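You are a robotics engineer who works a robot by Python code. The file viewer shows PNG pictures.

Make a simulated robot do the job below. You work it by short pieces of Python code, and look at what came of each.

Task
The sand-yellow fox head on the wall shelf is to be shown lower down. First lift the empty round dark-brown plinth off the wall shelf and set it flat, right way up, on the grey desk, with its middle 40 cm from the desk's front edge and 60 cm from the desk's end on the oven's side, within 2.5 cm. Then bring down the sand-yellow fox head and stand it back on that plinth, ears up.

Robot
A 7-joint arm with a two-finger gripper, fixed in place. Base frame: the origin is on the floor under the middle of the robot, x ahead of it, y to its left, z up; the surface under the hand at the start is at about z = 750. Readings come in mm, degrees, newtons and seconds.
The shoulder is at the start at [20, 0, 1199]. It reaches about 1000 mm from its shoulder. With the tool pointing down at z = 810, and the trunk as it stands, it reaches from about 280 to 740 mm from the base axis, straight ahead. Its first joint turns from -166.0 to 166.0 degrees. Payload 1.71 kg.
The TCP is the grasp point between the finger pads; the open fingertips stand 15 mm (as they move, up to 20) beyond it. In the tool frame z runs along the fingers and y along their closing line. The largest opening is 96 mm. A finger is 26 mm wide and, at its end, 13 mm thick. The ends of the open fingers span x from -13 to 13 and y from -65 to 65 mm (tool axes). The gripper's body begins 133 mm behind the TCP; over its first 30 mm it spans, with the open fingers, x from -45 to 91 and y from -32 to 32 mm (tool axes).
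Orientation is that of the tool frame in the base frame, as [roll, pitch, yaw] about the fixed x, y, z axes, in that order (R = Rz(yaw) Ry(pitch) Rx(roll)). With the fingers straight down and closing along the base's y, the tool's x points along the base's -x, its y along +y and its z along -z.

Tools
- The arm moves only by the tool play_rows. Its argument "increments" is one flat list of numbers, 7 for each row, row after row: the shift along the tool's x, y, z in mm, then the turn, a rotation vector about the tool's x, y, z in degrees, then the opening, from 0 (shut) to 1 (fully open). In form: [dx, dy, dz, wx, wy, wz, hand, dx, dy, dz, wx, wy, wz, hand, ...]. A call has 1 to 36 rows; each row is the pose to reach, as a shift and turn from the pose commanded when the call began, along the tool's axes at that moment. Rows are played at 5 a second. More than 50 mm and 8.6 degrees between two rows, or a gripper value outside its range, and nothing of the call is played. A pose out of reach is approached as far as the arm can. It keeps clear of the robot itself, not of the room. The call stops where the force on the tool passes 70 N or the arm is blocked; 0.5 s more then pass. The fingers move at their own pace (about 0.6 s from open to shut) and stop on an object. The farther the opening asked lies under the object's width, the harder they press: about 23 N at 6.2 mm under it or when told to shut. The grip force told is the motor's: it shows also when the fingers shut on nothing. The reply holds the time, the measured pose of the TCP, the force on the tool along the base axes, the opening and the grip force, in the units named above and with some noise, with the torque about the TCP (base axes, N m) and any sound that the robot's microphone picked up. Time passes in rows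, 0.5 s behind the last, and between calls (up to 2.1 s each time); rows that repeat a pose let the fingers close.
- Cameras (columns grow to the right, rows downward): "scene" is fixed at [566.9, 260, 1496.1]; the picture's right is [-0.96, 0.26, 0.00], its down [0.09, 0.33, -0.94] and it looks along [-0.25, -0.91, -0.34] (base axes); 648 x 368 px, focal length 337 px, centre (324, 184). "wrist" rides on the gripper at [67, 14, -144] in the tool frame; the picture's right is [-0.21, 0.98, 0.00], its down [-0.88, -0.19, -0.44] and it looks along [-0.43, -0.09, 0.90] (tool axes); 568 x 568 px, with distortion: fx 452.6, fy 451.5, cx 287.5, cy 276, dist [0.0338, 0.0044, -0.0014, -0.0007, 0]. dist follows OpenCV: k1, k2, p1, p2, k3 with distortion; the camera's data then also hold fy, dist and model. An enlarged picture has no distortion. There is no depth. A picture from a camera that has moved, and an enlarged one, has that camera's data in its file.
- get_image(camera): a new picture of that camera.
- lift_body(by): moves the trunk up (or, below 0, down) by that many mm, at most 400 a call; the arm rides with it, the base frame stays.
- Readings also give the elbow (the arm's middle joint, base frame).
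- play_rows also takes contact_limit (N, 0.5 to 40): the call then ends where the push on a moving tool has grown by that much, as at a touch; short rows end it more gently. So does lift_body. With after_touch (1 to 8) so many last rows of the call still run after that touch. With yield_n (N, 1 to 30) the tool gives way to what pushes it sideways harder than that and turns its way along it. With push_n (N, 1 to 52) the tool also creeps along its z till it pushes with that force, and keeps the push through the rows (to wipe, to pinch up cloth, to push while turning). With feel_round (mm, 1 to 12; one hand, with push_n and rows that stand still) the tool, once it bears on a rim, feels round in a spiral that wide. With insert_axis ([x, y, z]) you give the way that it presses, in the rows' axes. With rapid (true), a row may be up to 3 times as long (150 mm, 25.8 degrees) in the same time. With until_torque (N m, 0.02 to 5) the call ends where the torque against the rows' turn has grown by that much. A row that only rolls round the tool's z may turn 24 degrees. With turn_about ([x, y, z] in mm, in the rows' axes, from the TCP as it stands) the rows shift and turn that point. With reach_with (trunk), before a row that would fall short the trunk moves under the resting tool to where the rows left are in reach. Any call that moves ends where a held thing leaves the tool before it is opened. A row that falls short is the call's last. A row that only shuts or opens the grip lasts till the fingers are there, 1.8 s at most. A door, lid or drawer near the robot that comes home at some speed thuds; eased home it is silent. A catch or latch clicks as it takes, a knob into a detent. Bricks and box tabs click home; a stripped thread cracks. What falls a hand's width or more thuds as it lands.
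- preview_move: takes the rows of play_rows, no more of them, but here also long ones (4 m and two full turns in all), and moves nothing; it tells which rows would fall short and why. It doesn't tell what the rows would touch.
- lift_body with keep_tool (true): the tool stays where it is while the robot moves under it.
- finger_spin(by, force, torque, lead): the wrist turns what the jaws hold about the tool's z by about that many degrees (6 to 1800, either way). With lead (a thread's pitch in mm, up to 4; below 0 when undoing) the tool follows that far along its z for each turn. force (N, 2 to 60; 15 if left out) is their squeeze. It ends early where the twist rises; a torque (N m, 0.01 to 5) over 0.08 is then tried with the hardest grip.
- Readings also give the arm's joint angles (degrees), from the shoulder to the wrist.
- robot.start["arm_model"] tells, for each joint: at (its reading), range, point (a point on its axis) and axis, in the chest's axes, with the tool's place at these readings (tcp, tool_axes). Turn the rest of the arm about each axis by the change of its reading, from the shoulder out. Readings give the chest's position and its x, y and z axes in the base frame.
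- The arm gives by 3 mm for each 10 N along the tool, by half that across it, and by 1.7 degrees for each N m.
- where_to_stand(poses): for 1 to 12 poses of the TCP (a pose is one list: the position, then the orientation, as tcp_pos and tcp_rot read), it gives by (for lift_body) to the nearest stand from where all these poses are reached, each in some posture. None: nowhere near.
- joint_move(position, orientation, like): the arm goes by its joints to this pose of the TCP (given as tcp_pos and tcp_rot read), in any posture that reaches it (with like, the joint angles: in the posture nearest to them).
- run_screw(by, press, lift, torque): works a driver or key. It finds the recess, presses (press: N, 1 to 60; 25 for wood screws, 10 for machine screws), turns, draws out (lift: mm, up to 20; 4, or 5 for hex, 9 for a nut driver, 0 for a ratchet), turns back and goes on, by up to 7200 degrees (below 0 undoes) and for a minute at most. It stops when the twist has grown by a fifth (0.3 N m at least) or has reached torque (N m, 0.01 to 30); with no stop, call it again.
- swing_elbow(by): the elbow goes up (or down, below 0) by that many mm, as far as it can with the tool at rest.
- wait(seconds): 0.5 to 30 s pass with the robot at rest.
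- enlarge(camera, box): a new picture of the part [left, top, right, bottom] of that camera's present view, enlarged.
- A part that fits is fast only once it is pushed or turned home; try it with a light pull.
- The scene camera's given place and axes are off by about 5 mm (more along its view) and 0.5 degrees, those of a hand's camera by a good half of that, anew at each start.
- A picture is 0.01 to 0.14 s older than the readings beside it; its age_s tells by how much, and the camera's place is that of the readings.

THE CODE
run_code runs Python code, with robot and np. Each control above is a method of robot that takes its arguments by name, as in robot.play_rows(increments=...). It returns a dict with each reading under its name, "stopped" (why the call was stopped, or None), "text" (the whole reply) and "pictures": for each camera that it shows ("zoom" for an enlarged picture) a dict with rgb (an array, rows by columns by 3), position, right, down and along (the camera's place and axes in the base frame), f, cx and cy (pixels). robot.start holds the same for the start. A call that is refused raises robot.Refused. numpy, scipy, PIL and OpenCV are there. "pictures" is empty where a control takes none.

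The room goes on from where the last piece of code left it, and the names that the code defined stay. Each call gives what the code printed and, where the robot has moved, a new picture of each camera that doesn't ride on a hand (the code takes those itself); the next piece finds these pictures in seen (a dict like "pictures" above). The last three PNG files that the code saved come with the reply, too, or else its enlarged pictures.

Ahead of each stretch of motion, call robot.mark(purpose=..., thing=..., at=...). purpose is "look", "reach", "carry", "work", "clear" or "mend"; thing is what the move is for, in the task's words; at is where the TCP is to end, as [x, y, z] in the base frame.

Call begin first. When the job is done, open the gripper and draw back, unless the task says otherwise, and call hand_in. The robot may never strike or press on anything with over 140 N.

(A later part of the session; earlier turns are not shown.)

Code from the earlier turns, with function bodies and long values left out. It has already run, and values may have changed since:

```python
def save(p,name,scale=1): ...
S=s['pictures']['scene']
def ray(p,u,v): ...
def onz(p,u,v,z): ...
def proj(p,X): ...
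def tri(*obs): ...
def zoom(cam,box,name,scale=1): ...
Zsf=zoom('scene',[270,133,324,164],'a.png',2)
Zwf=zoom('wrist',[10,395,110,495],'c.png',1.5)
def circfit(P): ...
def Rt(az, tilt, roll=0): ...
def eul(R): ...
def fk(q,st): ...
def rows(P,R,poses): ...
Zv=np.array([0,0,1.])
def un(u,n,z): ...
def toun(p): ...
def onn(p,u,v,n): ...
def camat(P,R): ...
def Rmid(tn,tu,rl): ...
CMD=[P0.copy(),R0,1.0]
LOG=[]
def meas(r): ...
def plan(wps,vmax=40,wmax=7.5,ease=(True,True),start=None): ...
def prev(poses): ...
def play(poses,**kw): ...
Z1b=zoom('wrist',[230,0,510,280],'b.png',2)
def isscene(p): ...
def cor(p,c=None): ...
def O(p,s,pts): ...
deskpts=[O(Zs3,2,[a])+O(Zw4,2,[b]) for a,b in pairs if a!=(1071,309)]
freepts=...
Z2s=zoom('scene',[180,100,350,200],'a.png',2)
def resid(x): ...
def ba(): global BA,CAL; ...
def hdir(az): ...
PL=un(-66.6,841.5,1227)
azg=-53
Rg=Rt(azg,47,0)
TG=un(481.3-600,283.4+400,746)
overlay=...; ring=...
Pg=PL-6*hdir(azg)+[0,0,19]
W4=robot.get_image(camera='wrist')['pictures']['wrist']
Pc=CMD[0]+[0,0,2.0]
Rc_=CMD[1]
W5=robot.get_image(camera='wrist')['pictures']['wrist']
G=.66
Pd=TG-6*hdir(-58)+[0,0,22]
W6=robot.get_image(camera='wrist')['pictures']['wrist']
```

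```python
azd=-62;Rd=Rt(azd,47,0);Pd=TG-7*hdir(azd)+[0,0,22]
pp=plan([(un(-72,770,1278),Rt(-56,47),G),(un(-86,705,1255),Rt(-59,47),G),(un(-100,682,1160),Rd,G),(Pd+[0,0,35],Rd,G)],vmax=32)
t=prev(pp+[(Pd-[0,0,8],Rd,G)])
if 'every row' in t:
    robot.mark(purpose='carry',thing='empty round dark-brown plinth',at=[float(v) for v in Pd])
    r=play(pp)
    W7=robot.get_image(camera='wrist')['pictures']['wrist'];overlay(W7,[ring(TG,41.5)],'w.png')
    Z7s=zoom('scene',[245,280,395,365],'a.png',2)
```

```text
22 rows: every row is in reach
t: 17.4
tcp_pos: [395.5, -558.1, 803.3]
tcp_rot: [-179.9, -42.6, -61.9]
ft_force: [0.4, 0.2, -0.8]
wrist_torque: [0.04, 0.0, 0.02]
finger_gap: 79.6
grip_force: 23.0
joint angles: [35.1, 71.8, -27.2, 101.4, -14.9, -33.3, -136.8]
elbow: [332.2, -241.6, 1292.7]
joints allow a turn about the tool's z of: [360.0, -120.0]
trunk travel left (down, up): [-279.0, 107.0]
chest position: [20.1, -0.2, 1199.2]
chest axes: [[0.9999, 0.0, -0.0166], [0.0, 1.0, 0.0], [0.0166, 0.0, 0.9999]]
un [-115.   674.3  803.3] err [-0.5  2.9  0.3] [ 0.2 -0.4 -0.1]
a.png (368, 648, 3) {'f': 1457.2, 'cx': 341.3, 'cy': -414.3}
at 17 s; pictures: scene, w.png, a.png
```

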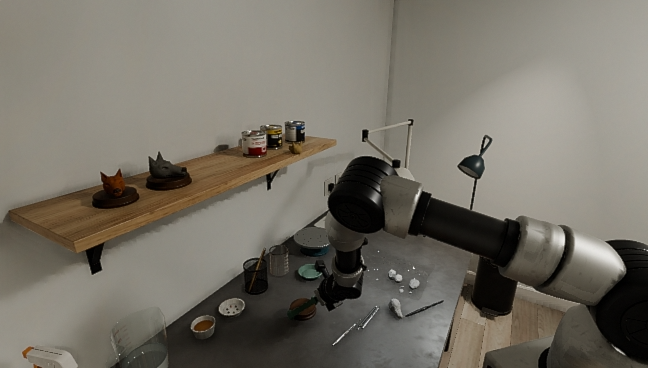

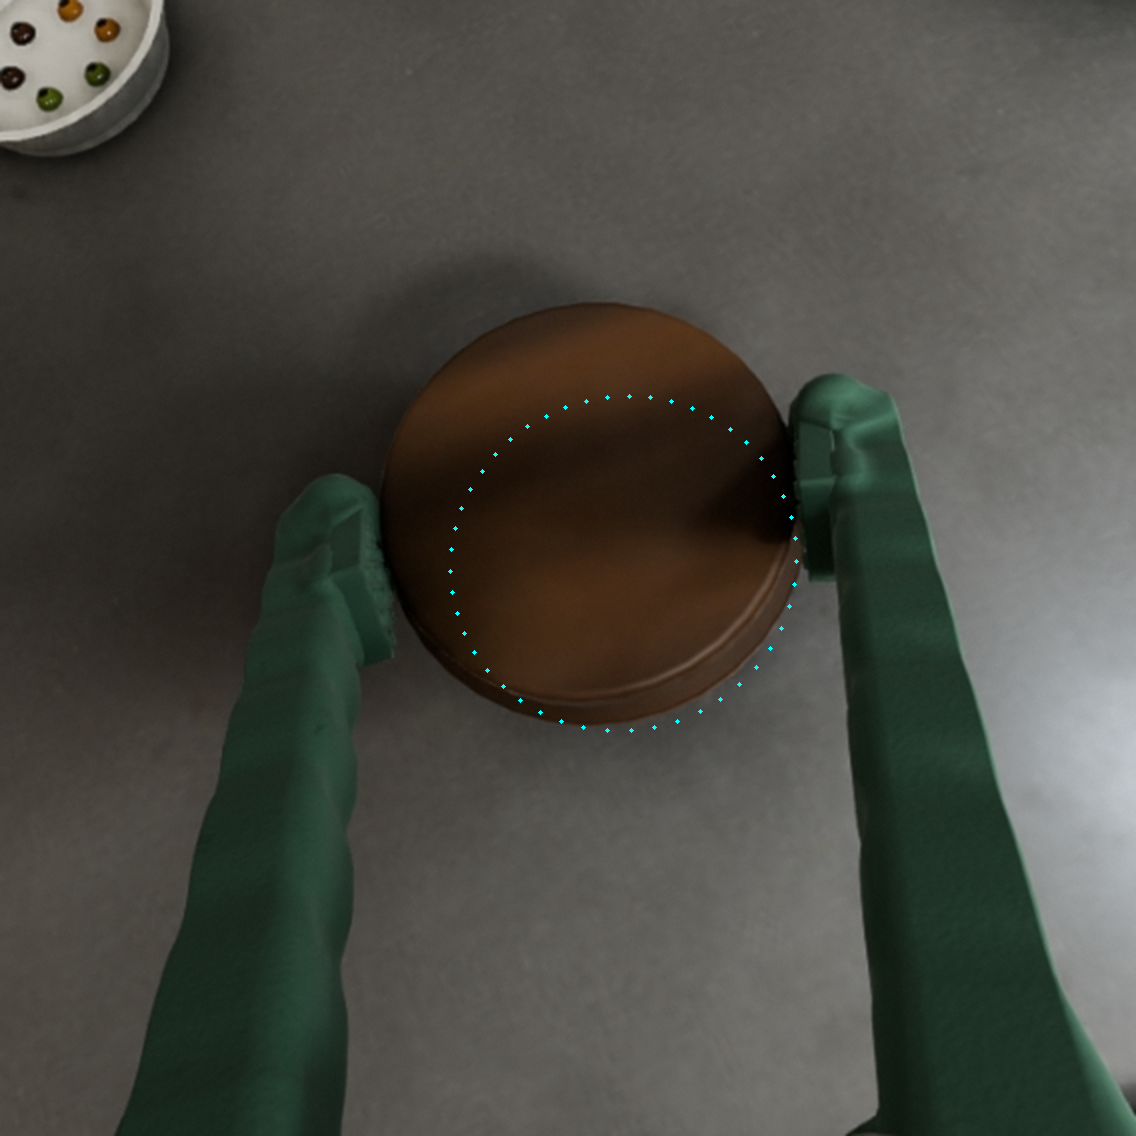

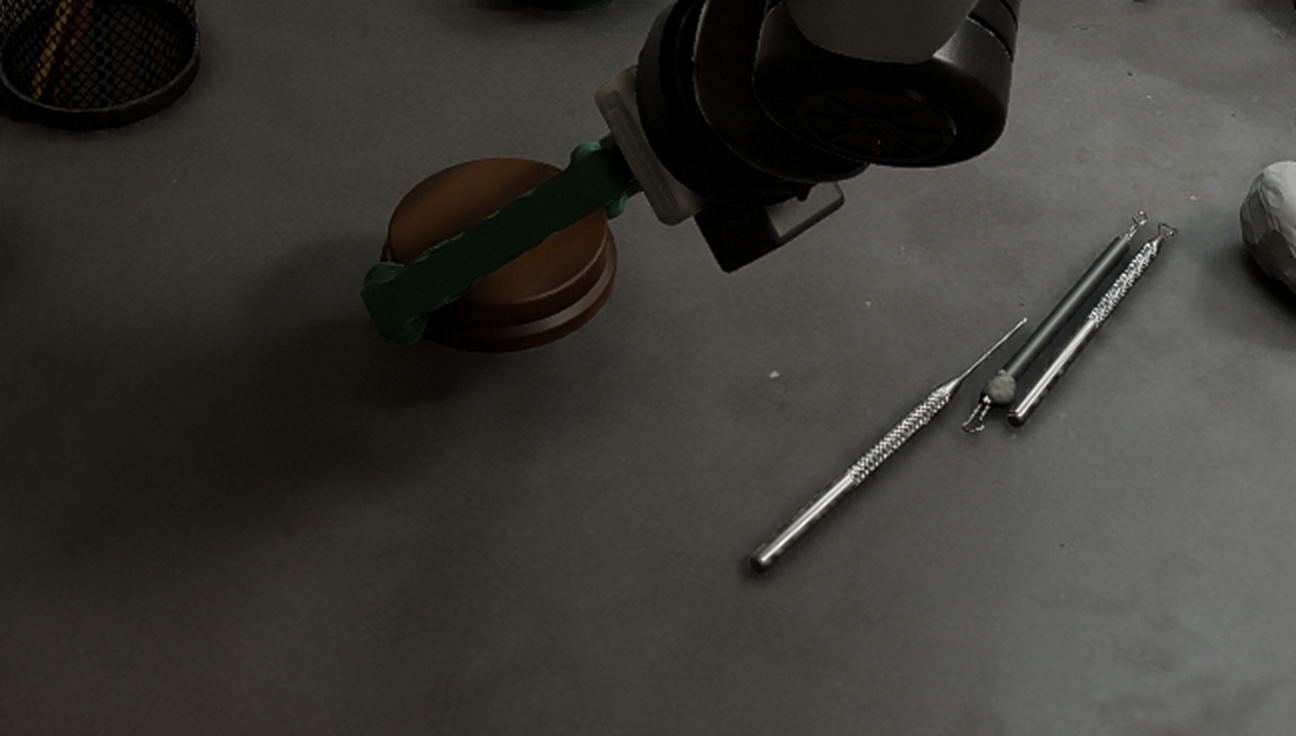

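```python
for a,b in [((70,9),(96,330)),((97,73),(152,333)),((11,77),(127,387))]:
    freepts.append(O(W7,2,[a])+O(Z1b,2,[b]))
deskpts.append(O(W7,2,[(409,71)])+O(Z7s,2,[(175,181)])+O(Z1b,2,[(248,130)]))
freepts.append(deskpts.pop(2))
ba()
# plinth centre in the hand
P7,R7=meas(LOG[-1])
pts=[(381,500),(400,425),(450,358),(520,316),(600,302),(680,320),(745,365),(785,420),(600,700),(520,690),(700,668)]
c,e=circfit([onz(cor(W7),u/2,v/2,P7[2]-22+17.3) for u,v in pts]);print(c,e,toun(np.r_[c[:2],0]),toun(P7))
```

```text
cal [0.16, 0.29, -0.42, -0.36, -0.12, -1.65, -0.14, -0.42, 0.07, -1.35, 2.32, -0.58] rms 0.3063070156668884 []
zd 745.9 +- 1.6
zs 1226.9 +- 0.9
th -0.1 +- 0.1
nf 283.1 +- 0.9
ue 481.3 +- 1.7
uf -1073.2 +- 5.3
ns 792.3 +- 0.7
pu -11.7 +- 0.8
pn 902.1 +- 1.1
rb 41.6 +- 0.3
rt 38.7 +- 0.3
h 17.2 +- 0.4
pu2 -66.3 +- 0.7
pn2 841.3 +- 0.9
[ 399.7 -565.    38.6] 0.45 [-116.9  682.2    0. ] [-115.   674.3  803.3]
at 17 s; pictures: none, as the robot has not moved
```

```python
CMD[0]=P7
Pt=P7+un(-1.5,1,0);Pt[2]=761
Pq=Pt.copy();Pq[2]=775
pp=plan([(Pq,Rd,G)],vmax=10,ease=(True,False))+[(np.r_[Pt[:2],z],Rd,G) for z in (772,769.5,767,764.5,762)]
r=play(pp,contact_limit=3.5)
W8=robot.get_image(camera='wrist')['pictures']['wrist'];overlay(W8,[ring(TG+[0,0,17.3],38.6)],'w.png')
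Z8s=zoom('scene',[265,295,345,340],'a.png',2)
```

```text
t: 20.1
tcp_pos: [396.2, -561.6, 769.6]
tcp_rot: [-179.9, -42.6, -61.9]
ft_force: [0.7, -0.1, 1.1]
wrist_torque: [0.0, 0.04, 0.04]
finger_gap: 79.6
grip_force: 23.1
joint angles: [34.9, 76.8, -27.6, 97.7, -13.1, -34.1, -135.9]
elbow: [338.0, -241.9, 1258.2]
joints allow a turn about the tool's z of: [360.0, -110.0]
trunk travel left (down, up): [-279.0, 107.0]
chest position: [20.0, -0.2, 1199.1]
chest axes: [[0.9999, 0.0, -0.0165], [0.0, 1.0, 0.0], [0.0165, 0.0, 0.9999]]
stopped in row 9: the force on the tool changed by as much as was asked; the commanded pose now lies on the row's line, as far along as the tool got
un [-117.   677.3  769.6] err [ 1.1 -1.7  7.6] [ 0.2 -0.4 -0.1]
a.png (368, 648, 3) {'f': 2732.3, 'cx': 477.9, 'cy': -897.3}
at 20 s; pictures: scene, w.png, a.png
```

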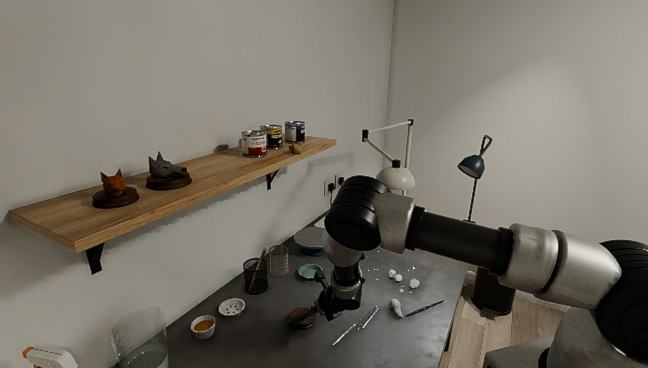

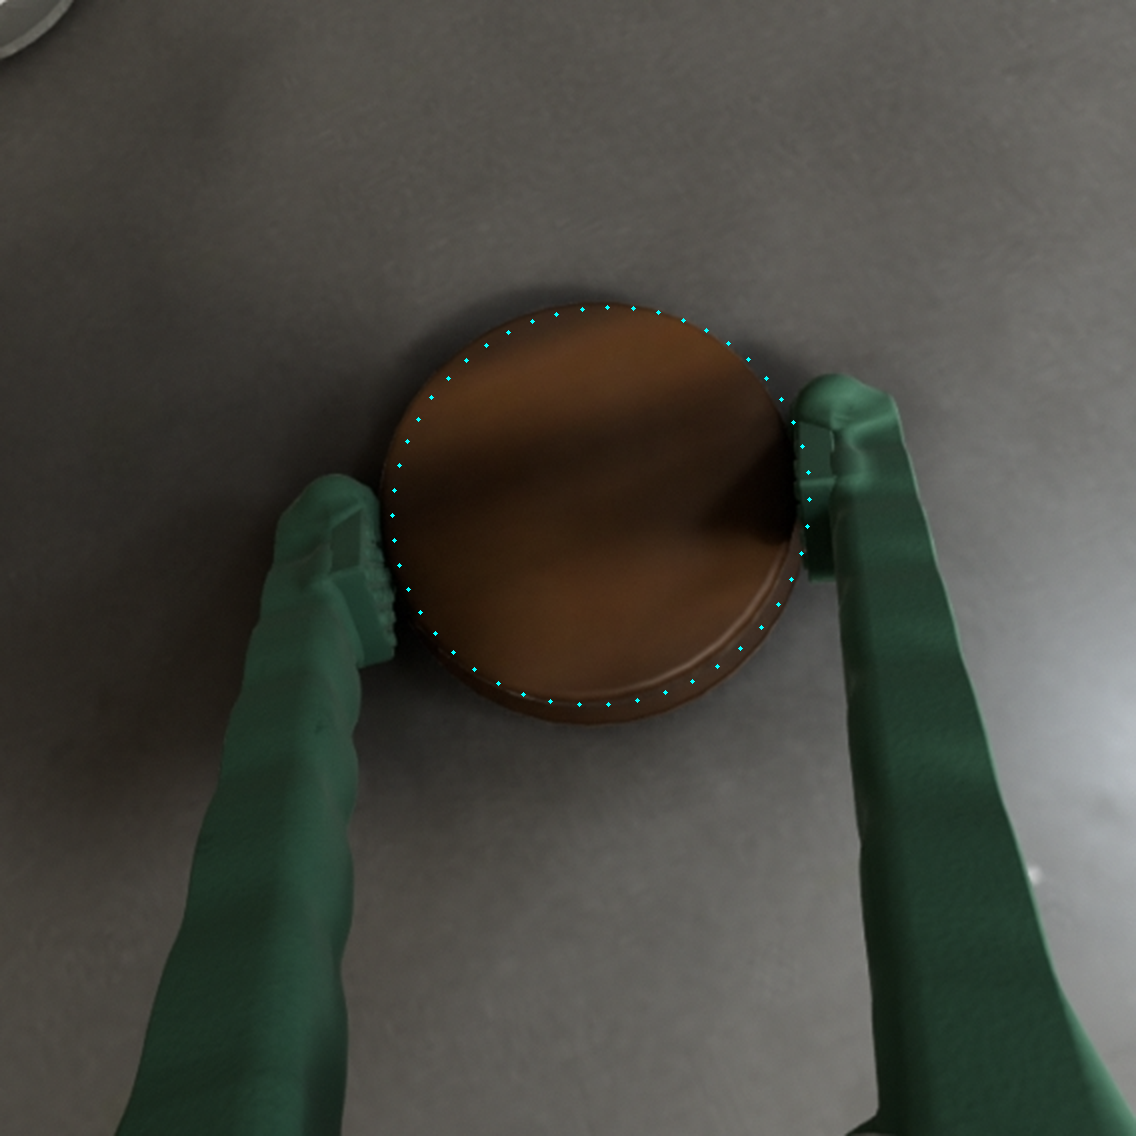

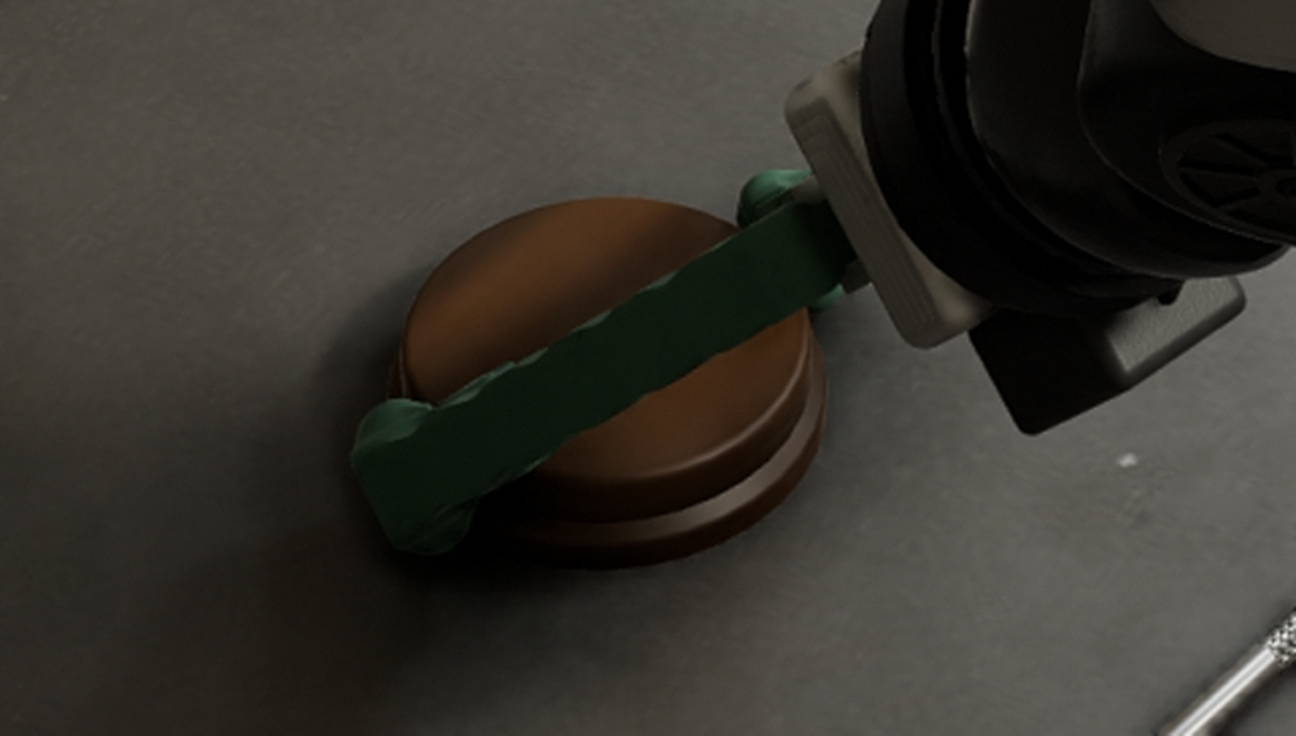

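```python
Z8f=zoom('scene',[270,133,324,164],'a.png',2)
def T(obs): X,e=tri(*[(cor(o[0]),o[1],o[2]) for o in obs]);return X,e
e1,_=T(freepts[0]);e2,_=T(freepts[1]);print(e1,e2,toun(e1),toun(e2),np.degrees(np.arctan2(*(e1-e2)[[1,0]])))
hc,e=T(O(Zsf,2,[(628,392)])+O(Zwf,1.5,[(447,380)]));print('head',hc,toun(hc),e)
ns_,e=T(O(Zsf,2,[(490,350)])+O(Zwf,1.5,[(225,490)]));print('nose',ns_,toun(ns_),e,np.degrees(np.arctan2(*(ns_-hc)[[1,0]])))
print('width',(765-490)/2/4004.3*np.linalg.norm(hc-S['position']))
print('yellow can',circfit([toun(onz(cor(Z2s),u/2,v/2,1227)) for u,v in[(665,363),(700,365),(740,362),(778,349)]]+[toun(onz(cor(Zwf),u/1.5,v/1.5,1227)) for u,v in[(0,556),(100,570),(200,620),(270,690),(296,770)]]))
```

```text
a.png (368, 648, 3) {'f': 4004.3, 'cx': 644.5, 'cy': 605.4}
[ 385.1 -753.4 1264.8] [ 356.8 -763.  1264.5] [-260.4  805.  1264.8] [-287.2  791.8 1264.5] 18.70105057205061
head [ 373.7 -765.8 1238.5] [-277.3  805.8 1238.5] [0.2, 0.2]
nose [ 386.3 -805.7 1237. ] [-296.5  842.9 1237. ] [1.6, 1.6] -72.35965334818411
width 36.92045367608835
yellow can (array([-301.7,  919.2,   34.4]), np.float64(0.74))
at 20 s; pictures: a.png
```

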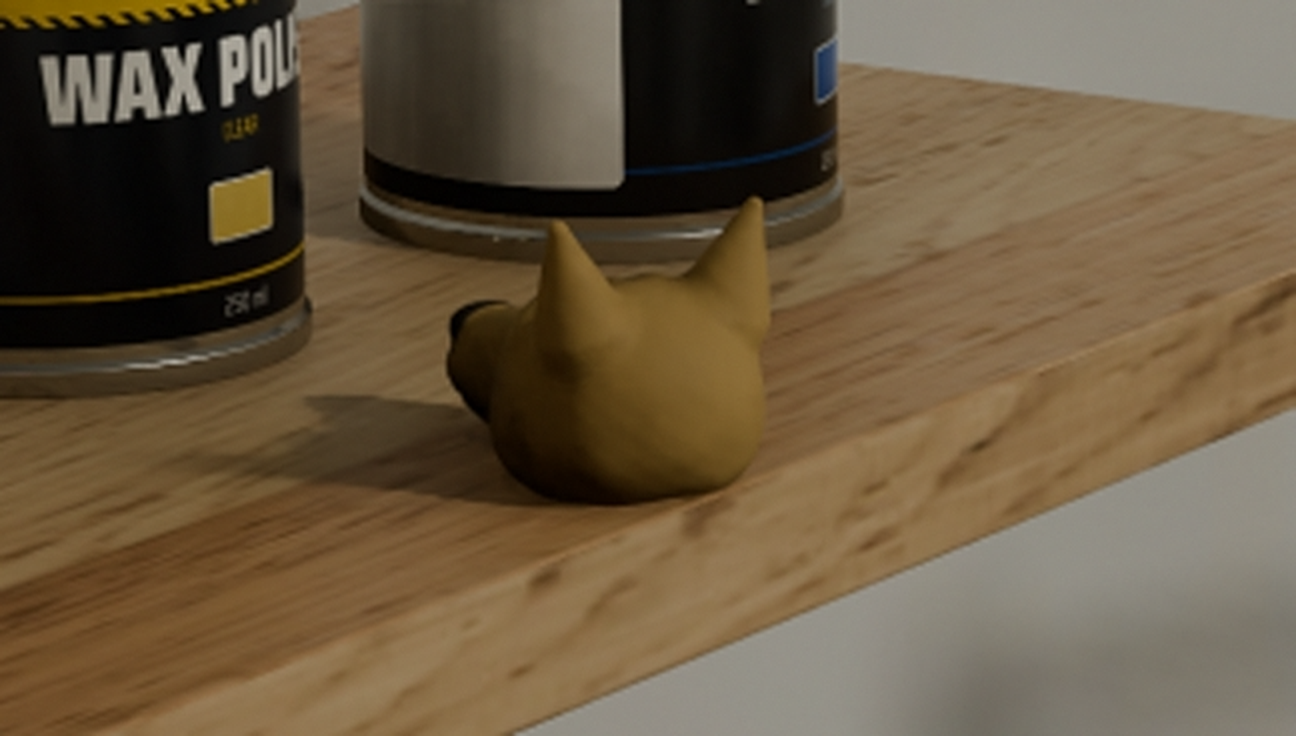

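```python
P8,R8=meas(LOG[-1])
azf=-72;Rf=Rt(azf,45,0)
Pf=hc-4*hdir(azf);Pf[2]=1251
Pfp=Pf-38*hdir(azf)+[0,0,30]
Pcl=P8-8*hdir(azd)+[0,0,42]
p1=[(P8,R8,1.0)]+plan([(Pcl,Rd,1.0)],vmax=22,start=(P8,R8,1.0),ease=(True,False))
p2=plan([(un(-175,685,1050),Rt(-67,46),.85),(un(-232,718,1255),Rf,.72),(Pfp,Rf,.72)],vmax=42,start=p1[-1])
t=prev(p1+p2+[(Pf,Rf,.72),(Pf+[0,0,25],Rf,.72)])
if 'every row' in t:
    robot.mark(purpose='clear',thing='empty round dark-brown plinth',at=[float(v) for v in Pcl])
    r=play(p1)
    W9=robot.get_image(camera='wrist')['pictures']['wrist'];overlay(W9,[ring(TG+[0,0,18.8],38.6)],'a.png')
    if not r['stopped'] and r['finger_gap']>92:
        robot.mark(purpose='reach',thing='sand-yellow fox head',at=[float(v) for v in Pf])
        r=play(p2)
        W10=robot.get_image(camera='wrist')['pictures']['wrist'];overlay(W10,[ring(hc,18),[e1,e2,ns_]],'w.png')
        Z10s=zoom('scene',[255,115,355,172],'b.png',2)
```

```text
21 rows: every row is in reach
t: 22.3
tcp_pos: [392.7, -553.3, 810.3]
tcp_rot: [180.0, -43.2, -61.9]
ft_force: [-0.3, 0.4, 0.3]
wrist_torque: [0.04, 0.0, -0.01]
finger_gap: 96.1
grip_force: 0.1
joint angles: [33.4, 71.4, -29.0, 103.3, -14.6, -34.9, -135.5]
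elbow: [337.0, -228.9, 1297.6]
joints allow a turn about the tool's z of: [360.0, -120.0]
trunk travel left (down, up): [-279.0, 107.0]
chest position: [20.1, -0.3, 1199.1]
chest axes: [[0.9999, 0.0, -0.0166], [0.0, 1.0, 0.0001], [0.0166, -0.0001, 0.9999]]
un [-113.6  668.9  810.3] err [ 0.3  1.2 -1.3] [ 0.1  0.2 -0.1]
t: 25.8
tcp_pos: [359.4, -724.1, 1280.9]
tcp_rot: [179.6, -45.0, -71.9]
ft_force: [-0.3, 0.3, 0.1]
wrist_torque: [0.02, 0.0, 0.0]
finger_gap: 69.1
grip_force: 0.1
joint angles: [73.7, 37.6, 16.9, 65.2, -26.9, 35.2, -156.0]
elbow: [110.8, -258.7, 1495.0]
joints allow a turn about the tool's z of: [360.0, -30.0]
trunk travel left (down, up): [-279.0, 107.0]
chest position: [19.9, -0.2, 1199.4]
chest axes: [[0.9999, 0.0, -0.0165], [0.0, 1.0, 0.0], [0.0165, 0.0, 0.9999]]
un [-257.9  766.2 1280.9] err [-1.3  1.8 -0.1] [-0.3  0.  -0.1]
b.png (368, 648, 3) {'f': 2177.8, 'cx': 446.7, 'cy': 445.5}
at 26 s; pictures: scene, a.png, w.png, b.png
```

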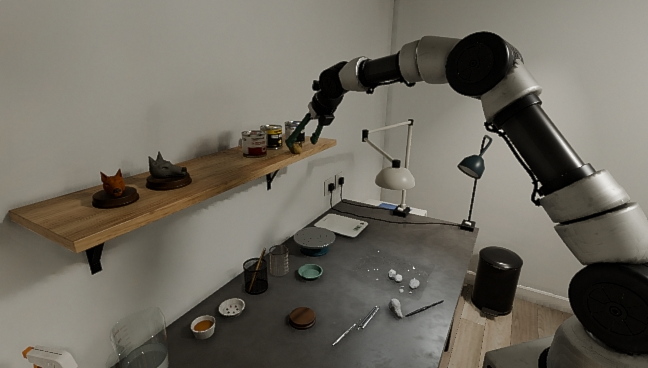

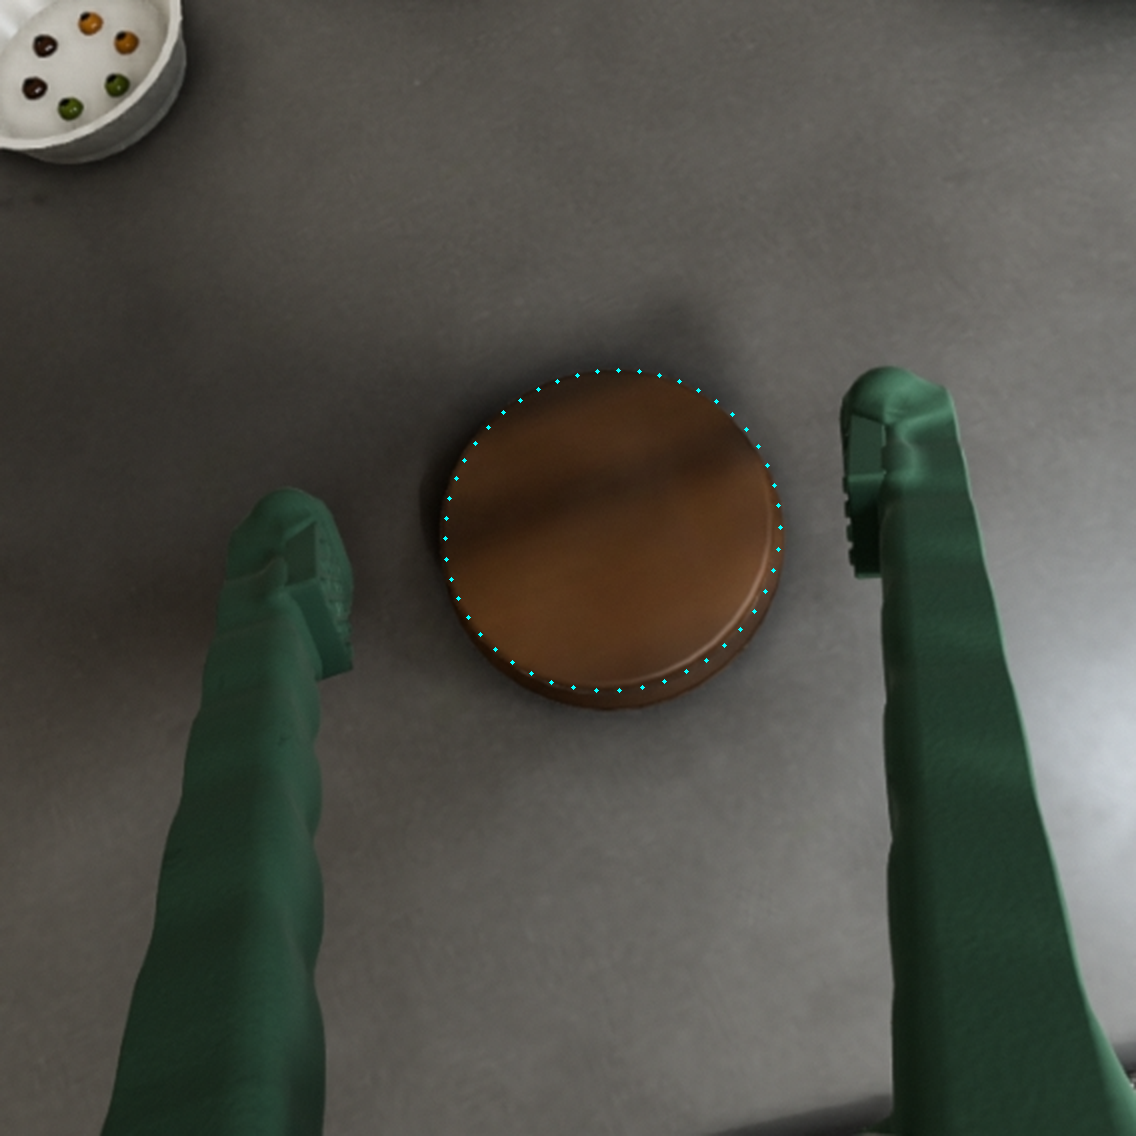

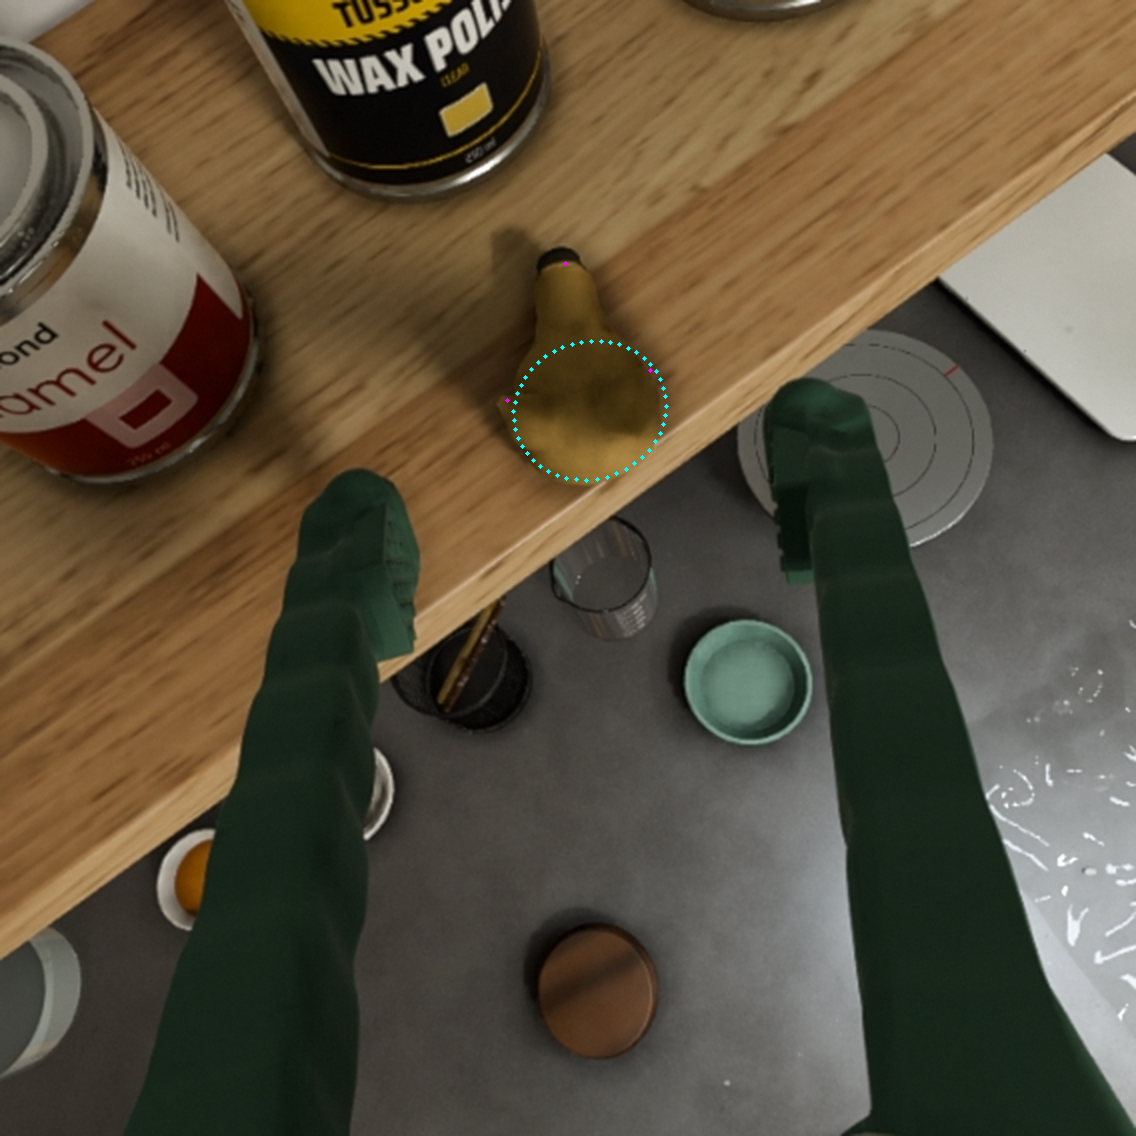

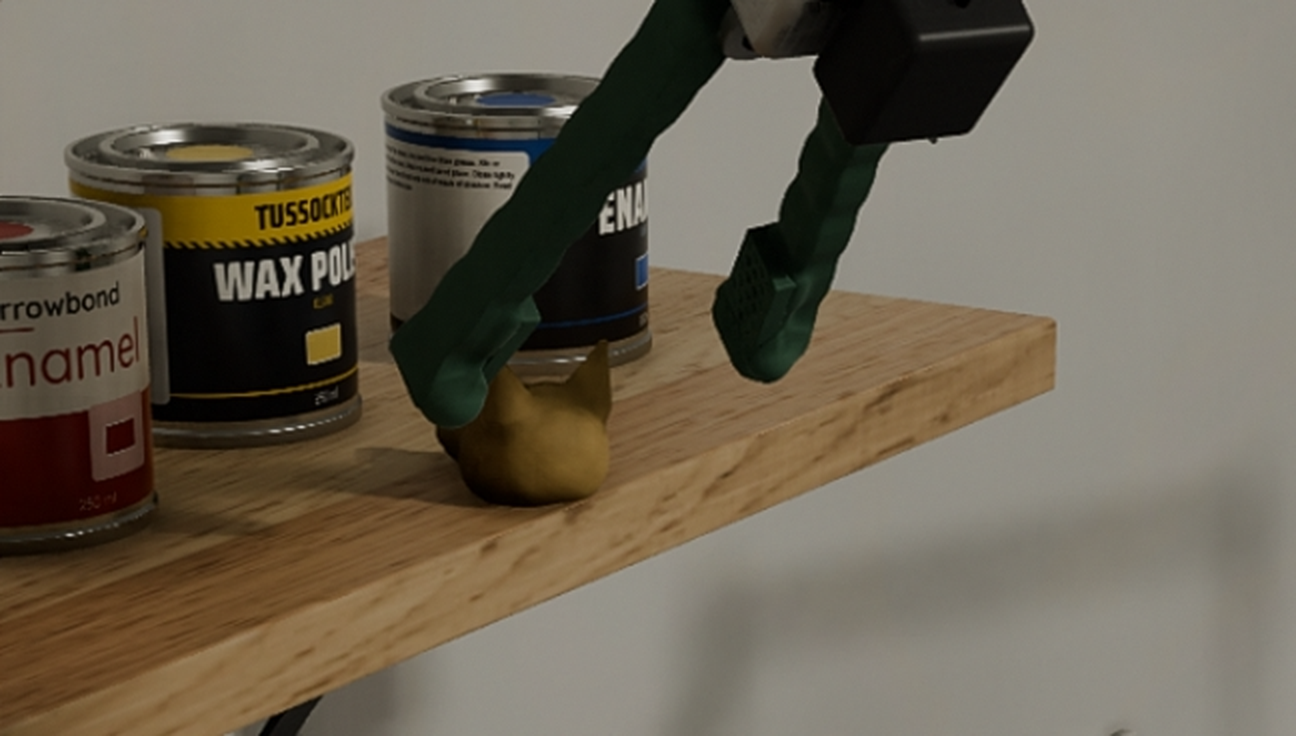

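```python
Z10=zoom('wrist',[220,110,360,250],'a.jpg',2)
lat=np.cross(Zv,hdir(azf))
overlay(Z10,[[hc+k*lat for k in np.arange(-24,25,2)],[hc+k*hdir(azf) for k in np.arange(-24,51,2)],[e1,e2]],'a.png')
print(meas(LOG[-1])[1].inv().apply(hc-meas(LOG[-1])[0]))
```

```text
a.jpg (568, 568, 3) {'f': 1838.2, 'cx': 273.6, 'cy': 672.5}
[ 1.2 -1.  61.2]
at 26 s; pictures: a.png
```

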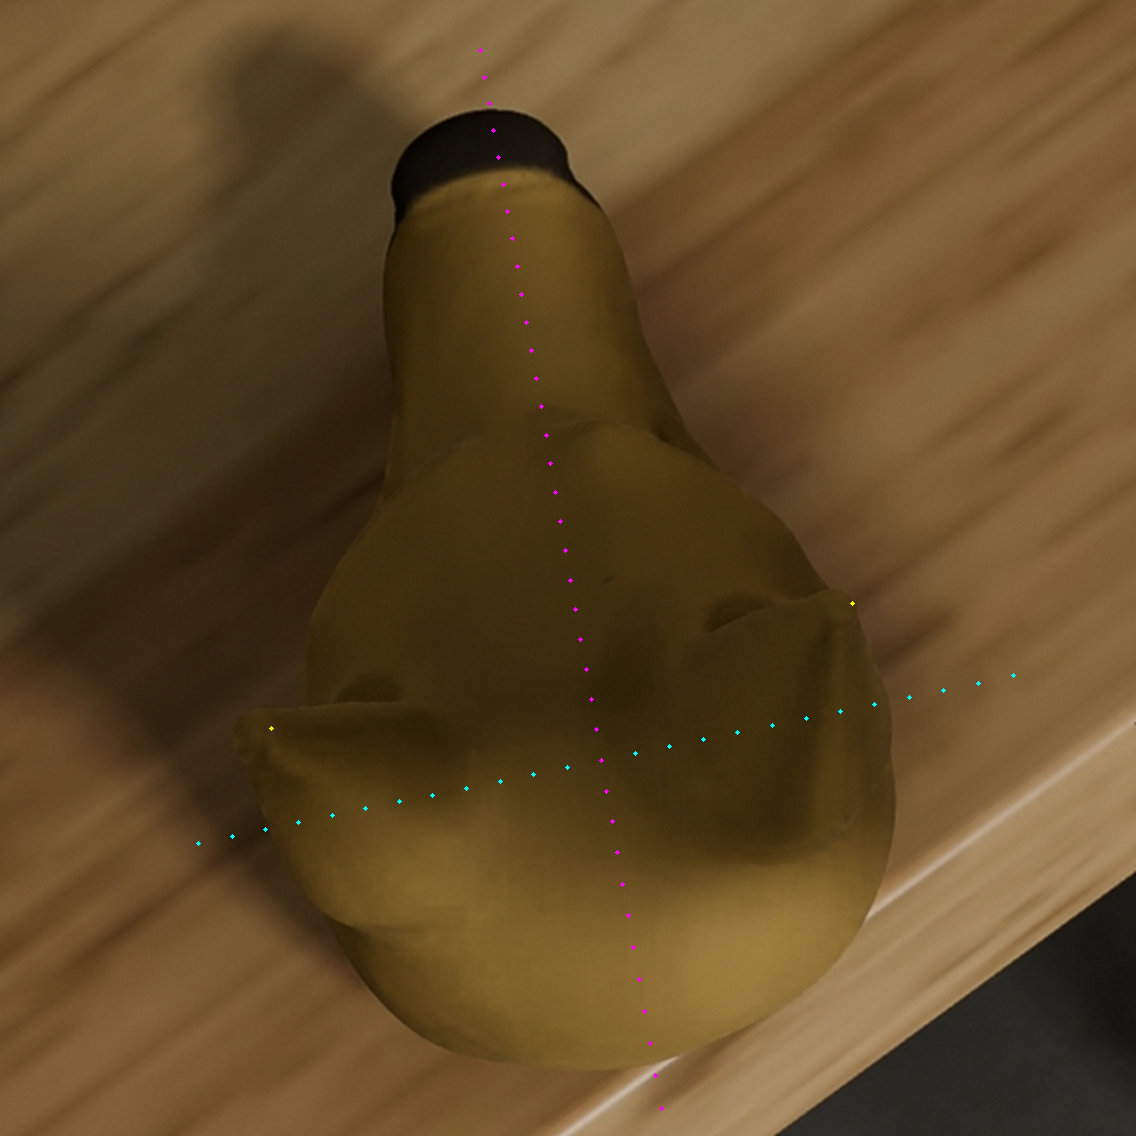

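```python
CMD[0]=meas(LOG[-1])[0]
Pf=hc-2*hdir(azf)+0.8*lat;Pf[2]=1250.8
robot.mark(purpose='reach',thing='sand-yellow fox head',at=[float(v) for v in Pf])
r=play(plan([(Pf,Rf,.56)],vmax=14))
W11=robot.get_image(camera='wrist')['pictures']['wrist'];overlay(W11,[ring(hc,18),[e1,e2,ns_]],'w.png')
Z11s=zoom('scene',[270,130,324,161],'b.png',2)
print(meas(LOG[-1])[1].inv().apply(hc+.8*lat-meas(LOG[-1])[0]))
```

```text
t: 28.0
tcp_pos: [374.2, -763.4, 1250.3]
tcp_rot: [-179.8, -45.4, -72.3]
ft_force: [-0.3, -0.2, -0.1]
wrist_torque: [-0.01, -0.03, -0.02]
finger_gap: 53.5
grip_force: 0.0
joint angles: [72.6, 45.8, 17.0, 55.1, -27.4, 36.6, -157.4]
elbow: [126.7, -296.2, 1455.4]
joints allow a turn about the tool's z of: [360.0, -20.0]
trunk travel left (down, up): [-279.0, 107.0]
chest position: [20.0, -0.2, 1199.4]
chest axes: [[0.9999, 0.0, -0.0165], [0.0, 1.0, 0.0001], [0.0165, -0.0001, 0.9999]]
un [-275.2  804.4 1250.3] err [ 0.4  0.3 -0.5] [-0.   0.4  0.2]
b.png (368, 648, 3) {'f': 4004.3, 'cx': 644.5, 'cy': 641.0}
[-6.9  0.5  9.8]
at 28 s; pictures: scene, w.png, b.png
```

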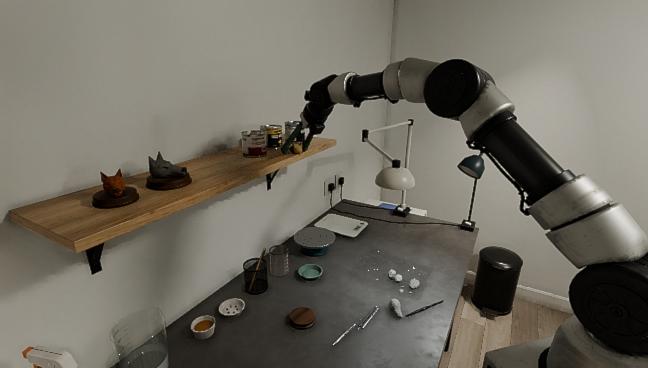

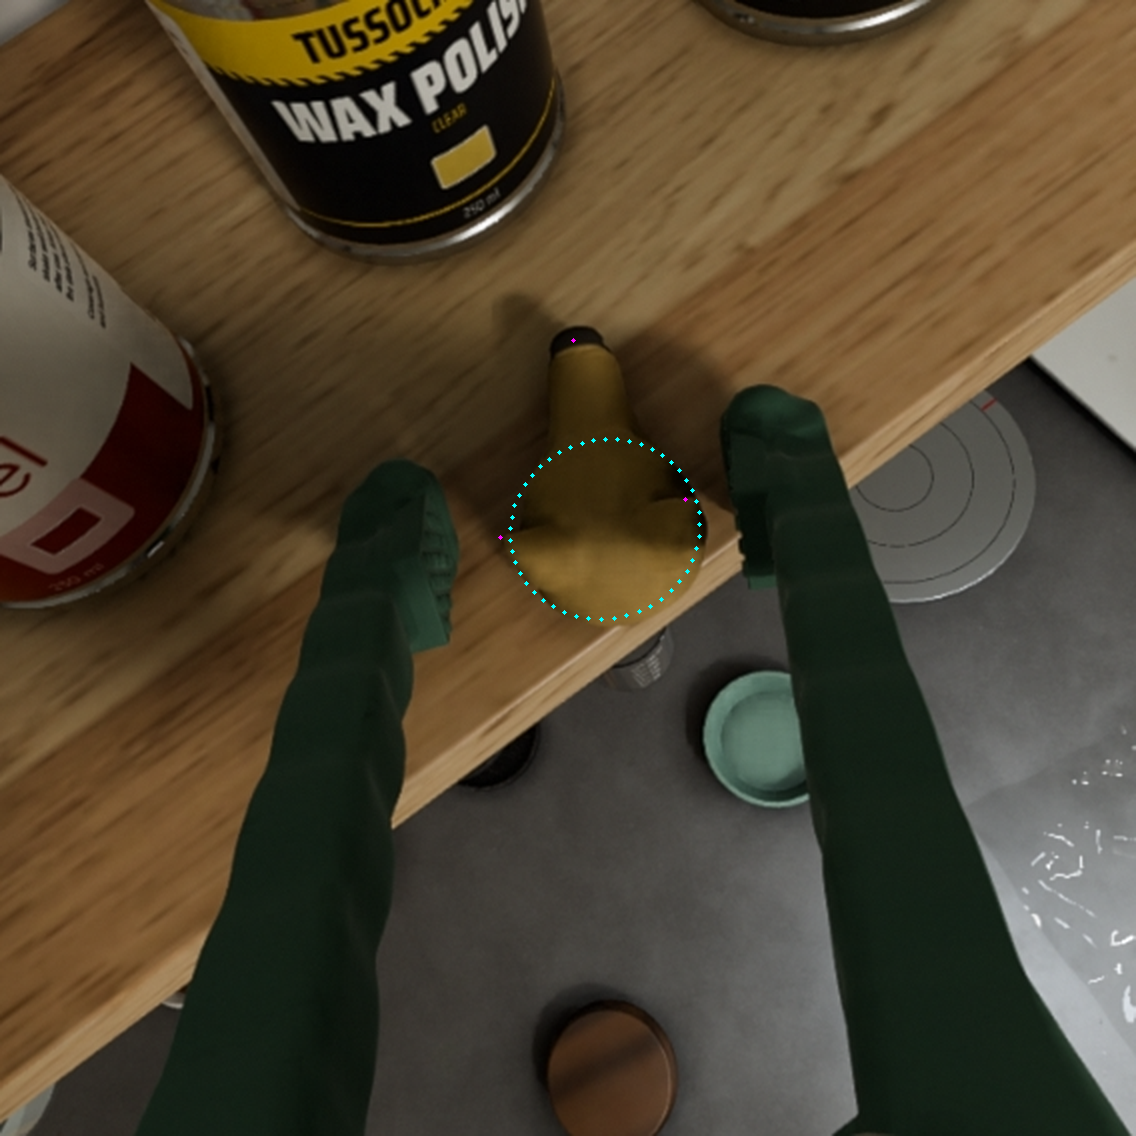

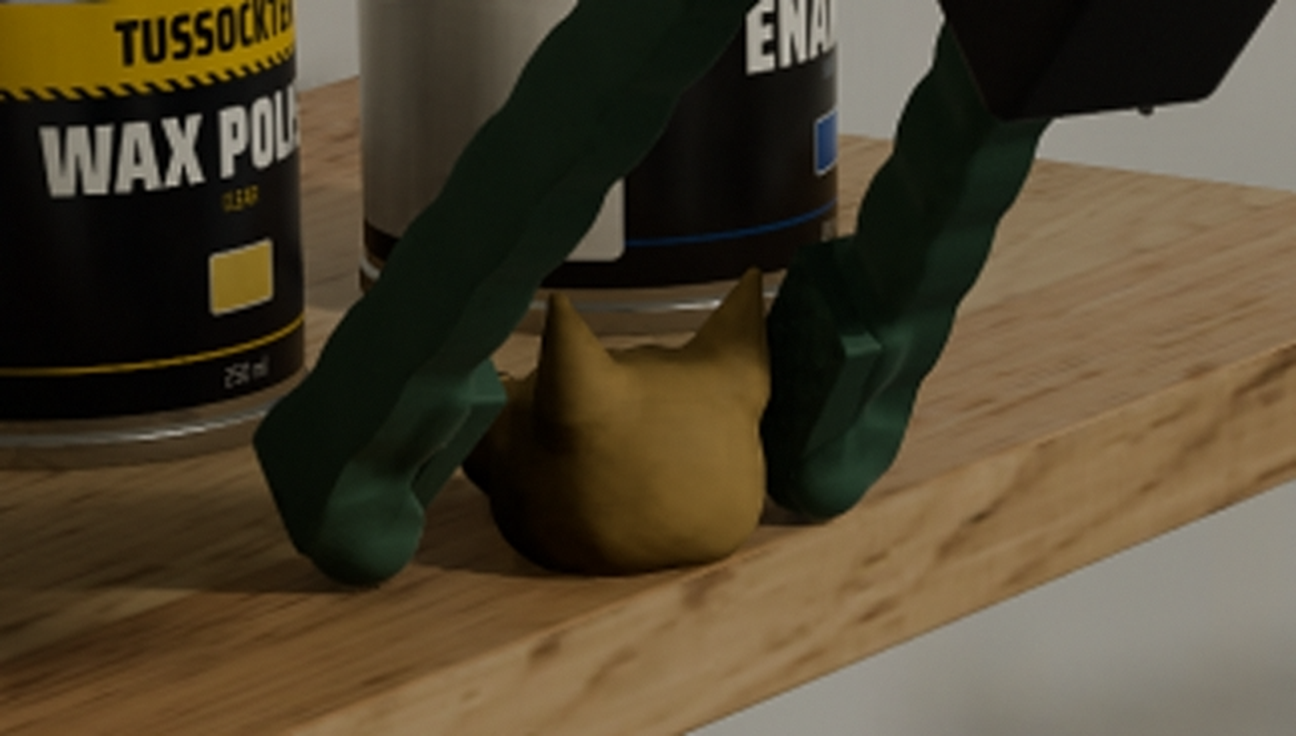

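```python
Pc=CMD[0]-1.2*lat
GF=.315
r=play([(Pc,Rf,.45),(Pc,Rf,.38),(Pc,Rf,GF)])
W12=robot.get_image(camera='wrist')['pictures']['wrist'];overlay(W12,[ring(hc,18),[e1,e2,ns_]],'w.png')
Z12s=zoom('scene',[270,130,324,161],'b.png',2)
```

```text
t: 29.3
tcp_pos: [373.4, -765.0, 1251.3]
tcp_rot: [-179.8, -45.0, -72.4]
ft_force: [-0.9, -0.4, 0.4]
mean force: [-0.31, -0.43, 0.15]
wrist_torque: [-0.01, -0.01, -0.02]
finger_gap: 32.3
grip_force: 6.5
joint angles: [72.7, 46.0, 17.3, 54.3, -27.1, 37.5, -157.9]
elbow: [126.0, -298.2, 1451.8]
joints allow a turn about the tool's z of: [360.0, -20.0]
trunk travel left (down, up): [-279.0, 107.0]
chest position: [20.1, -0.2, 1199.4]
chest axes: [[0.9999, 0.0, -0.0166], [0.0, 1.0, 0.0], [0.0166, 0.0, 0.9999]]
un [-276.9  805.  1251.3] err [ 0.7 -0.9  0.5] [-0.1  0.   0.3]
b.png (368, 648, 3) {'f': 4004.3, 'cx': 644.5, 'cy': 641.0}
at 29 s; pictures: scene, w.png, b.png
```

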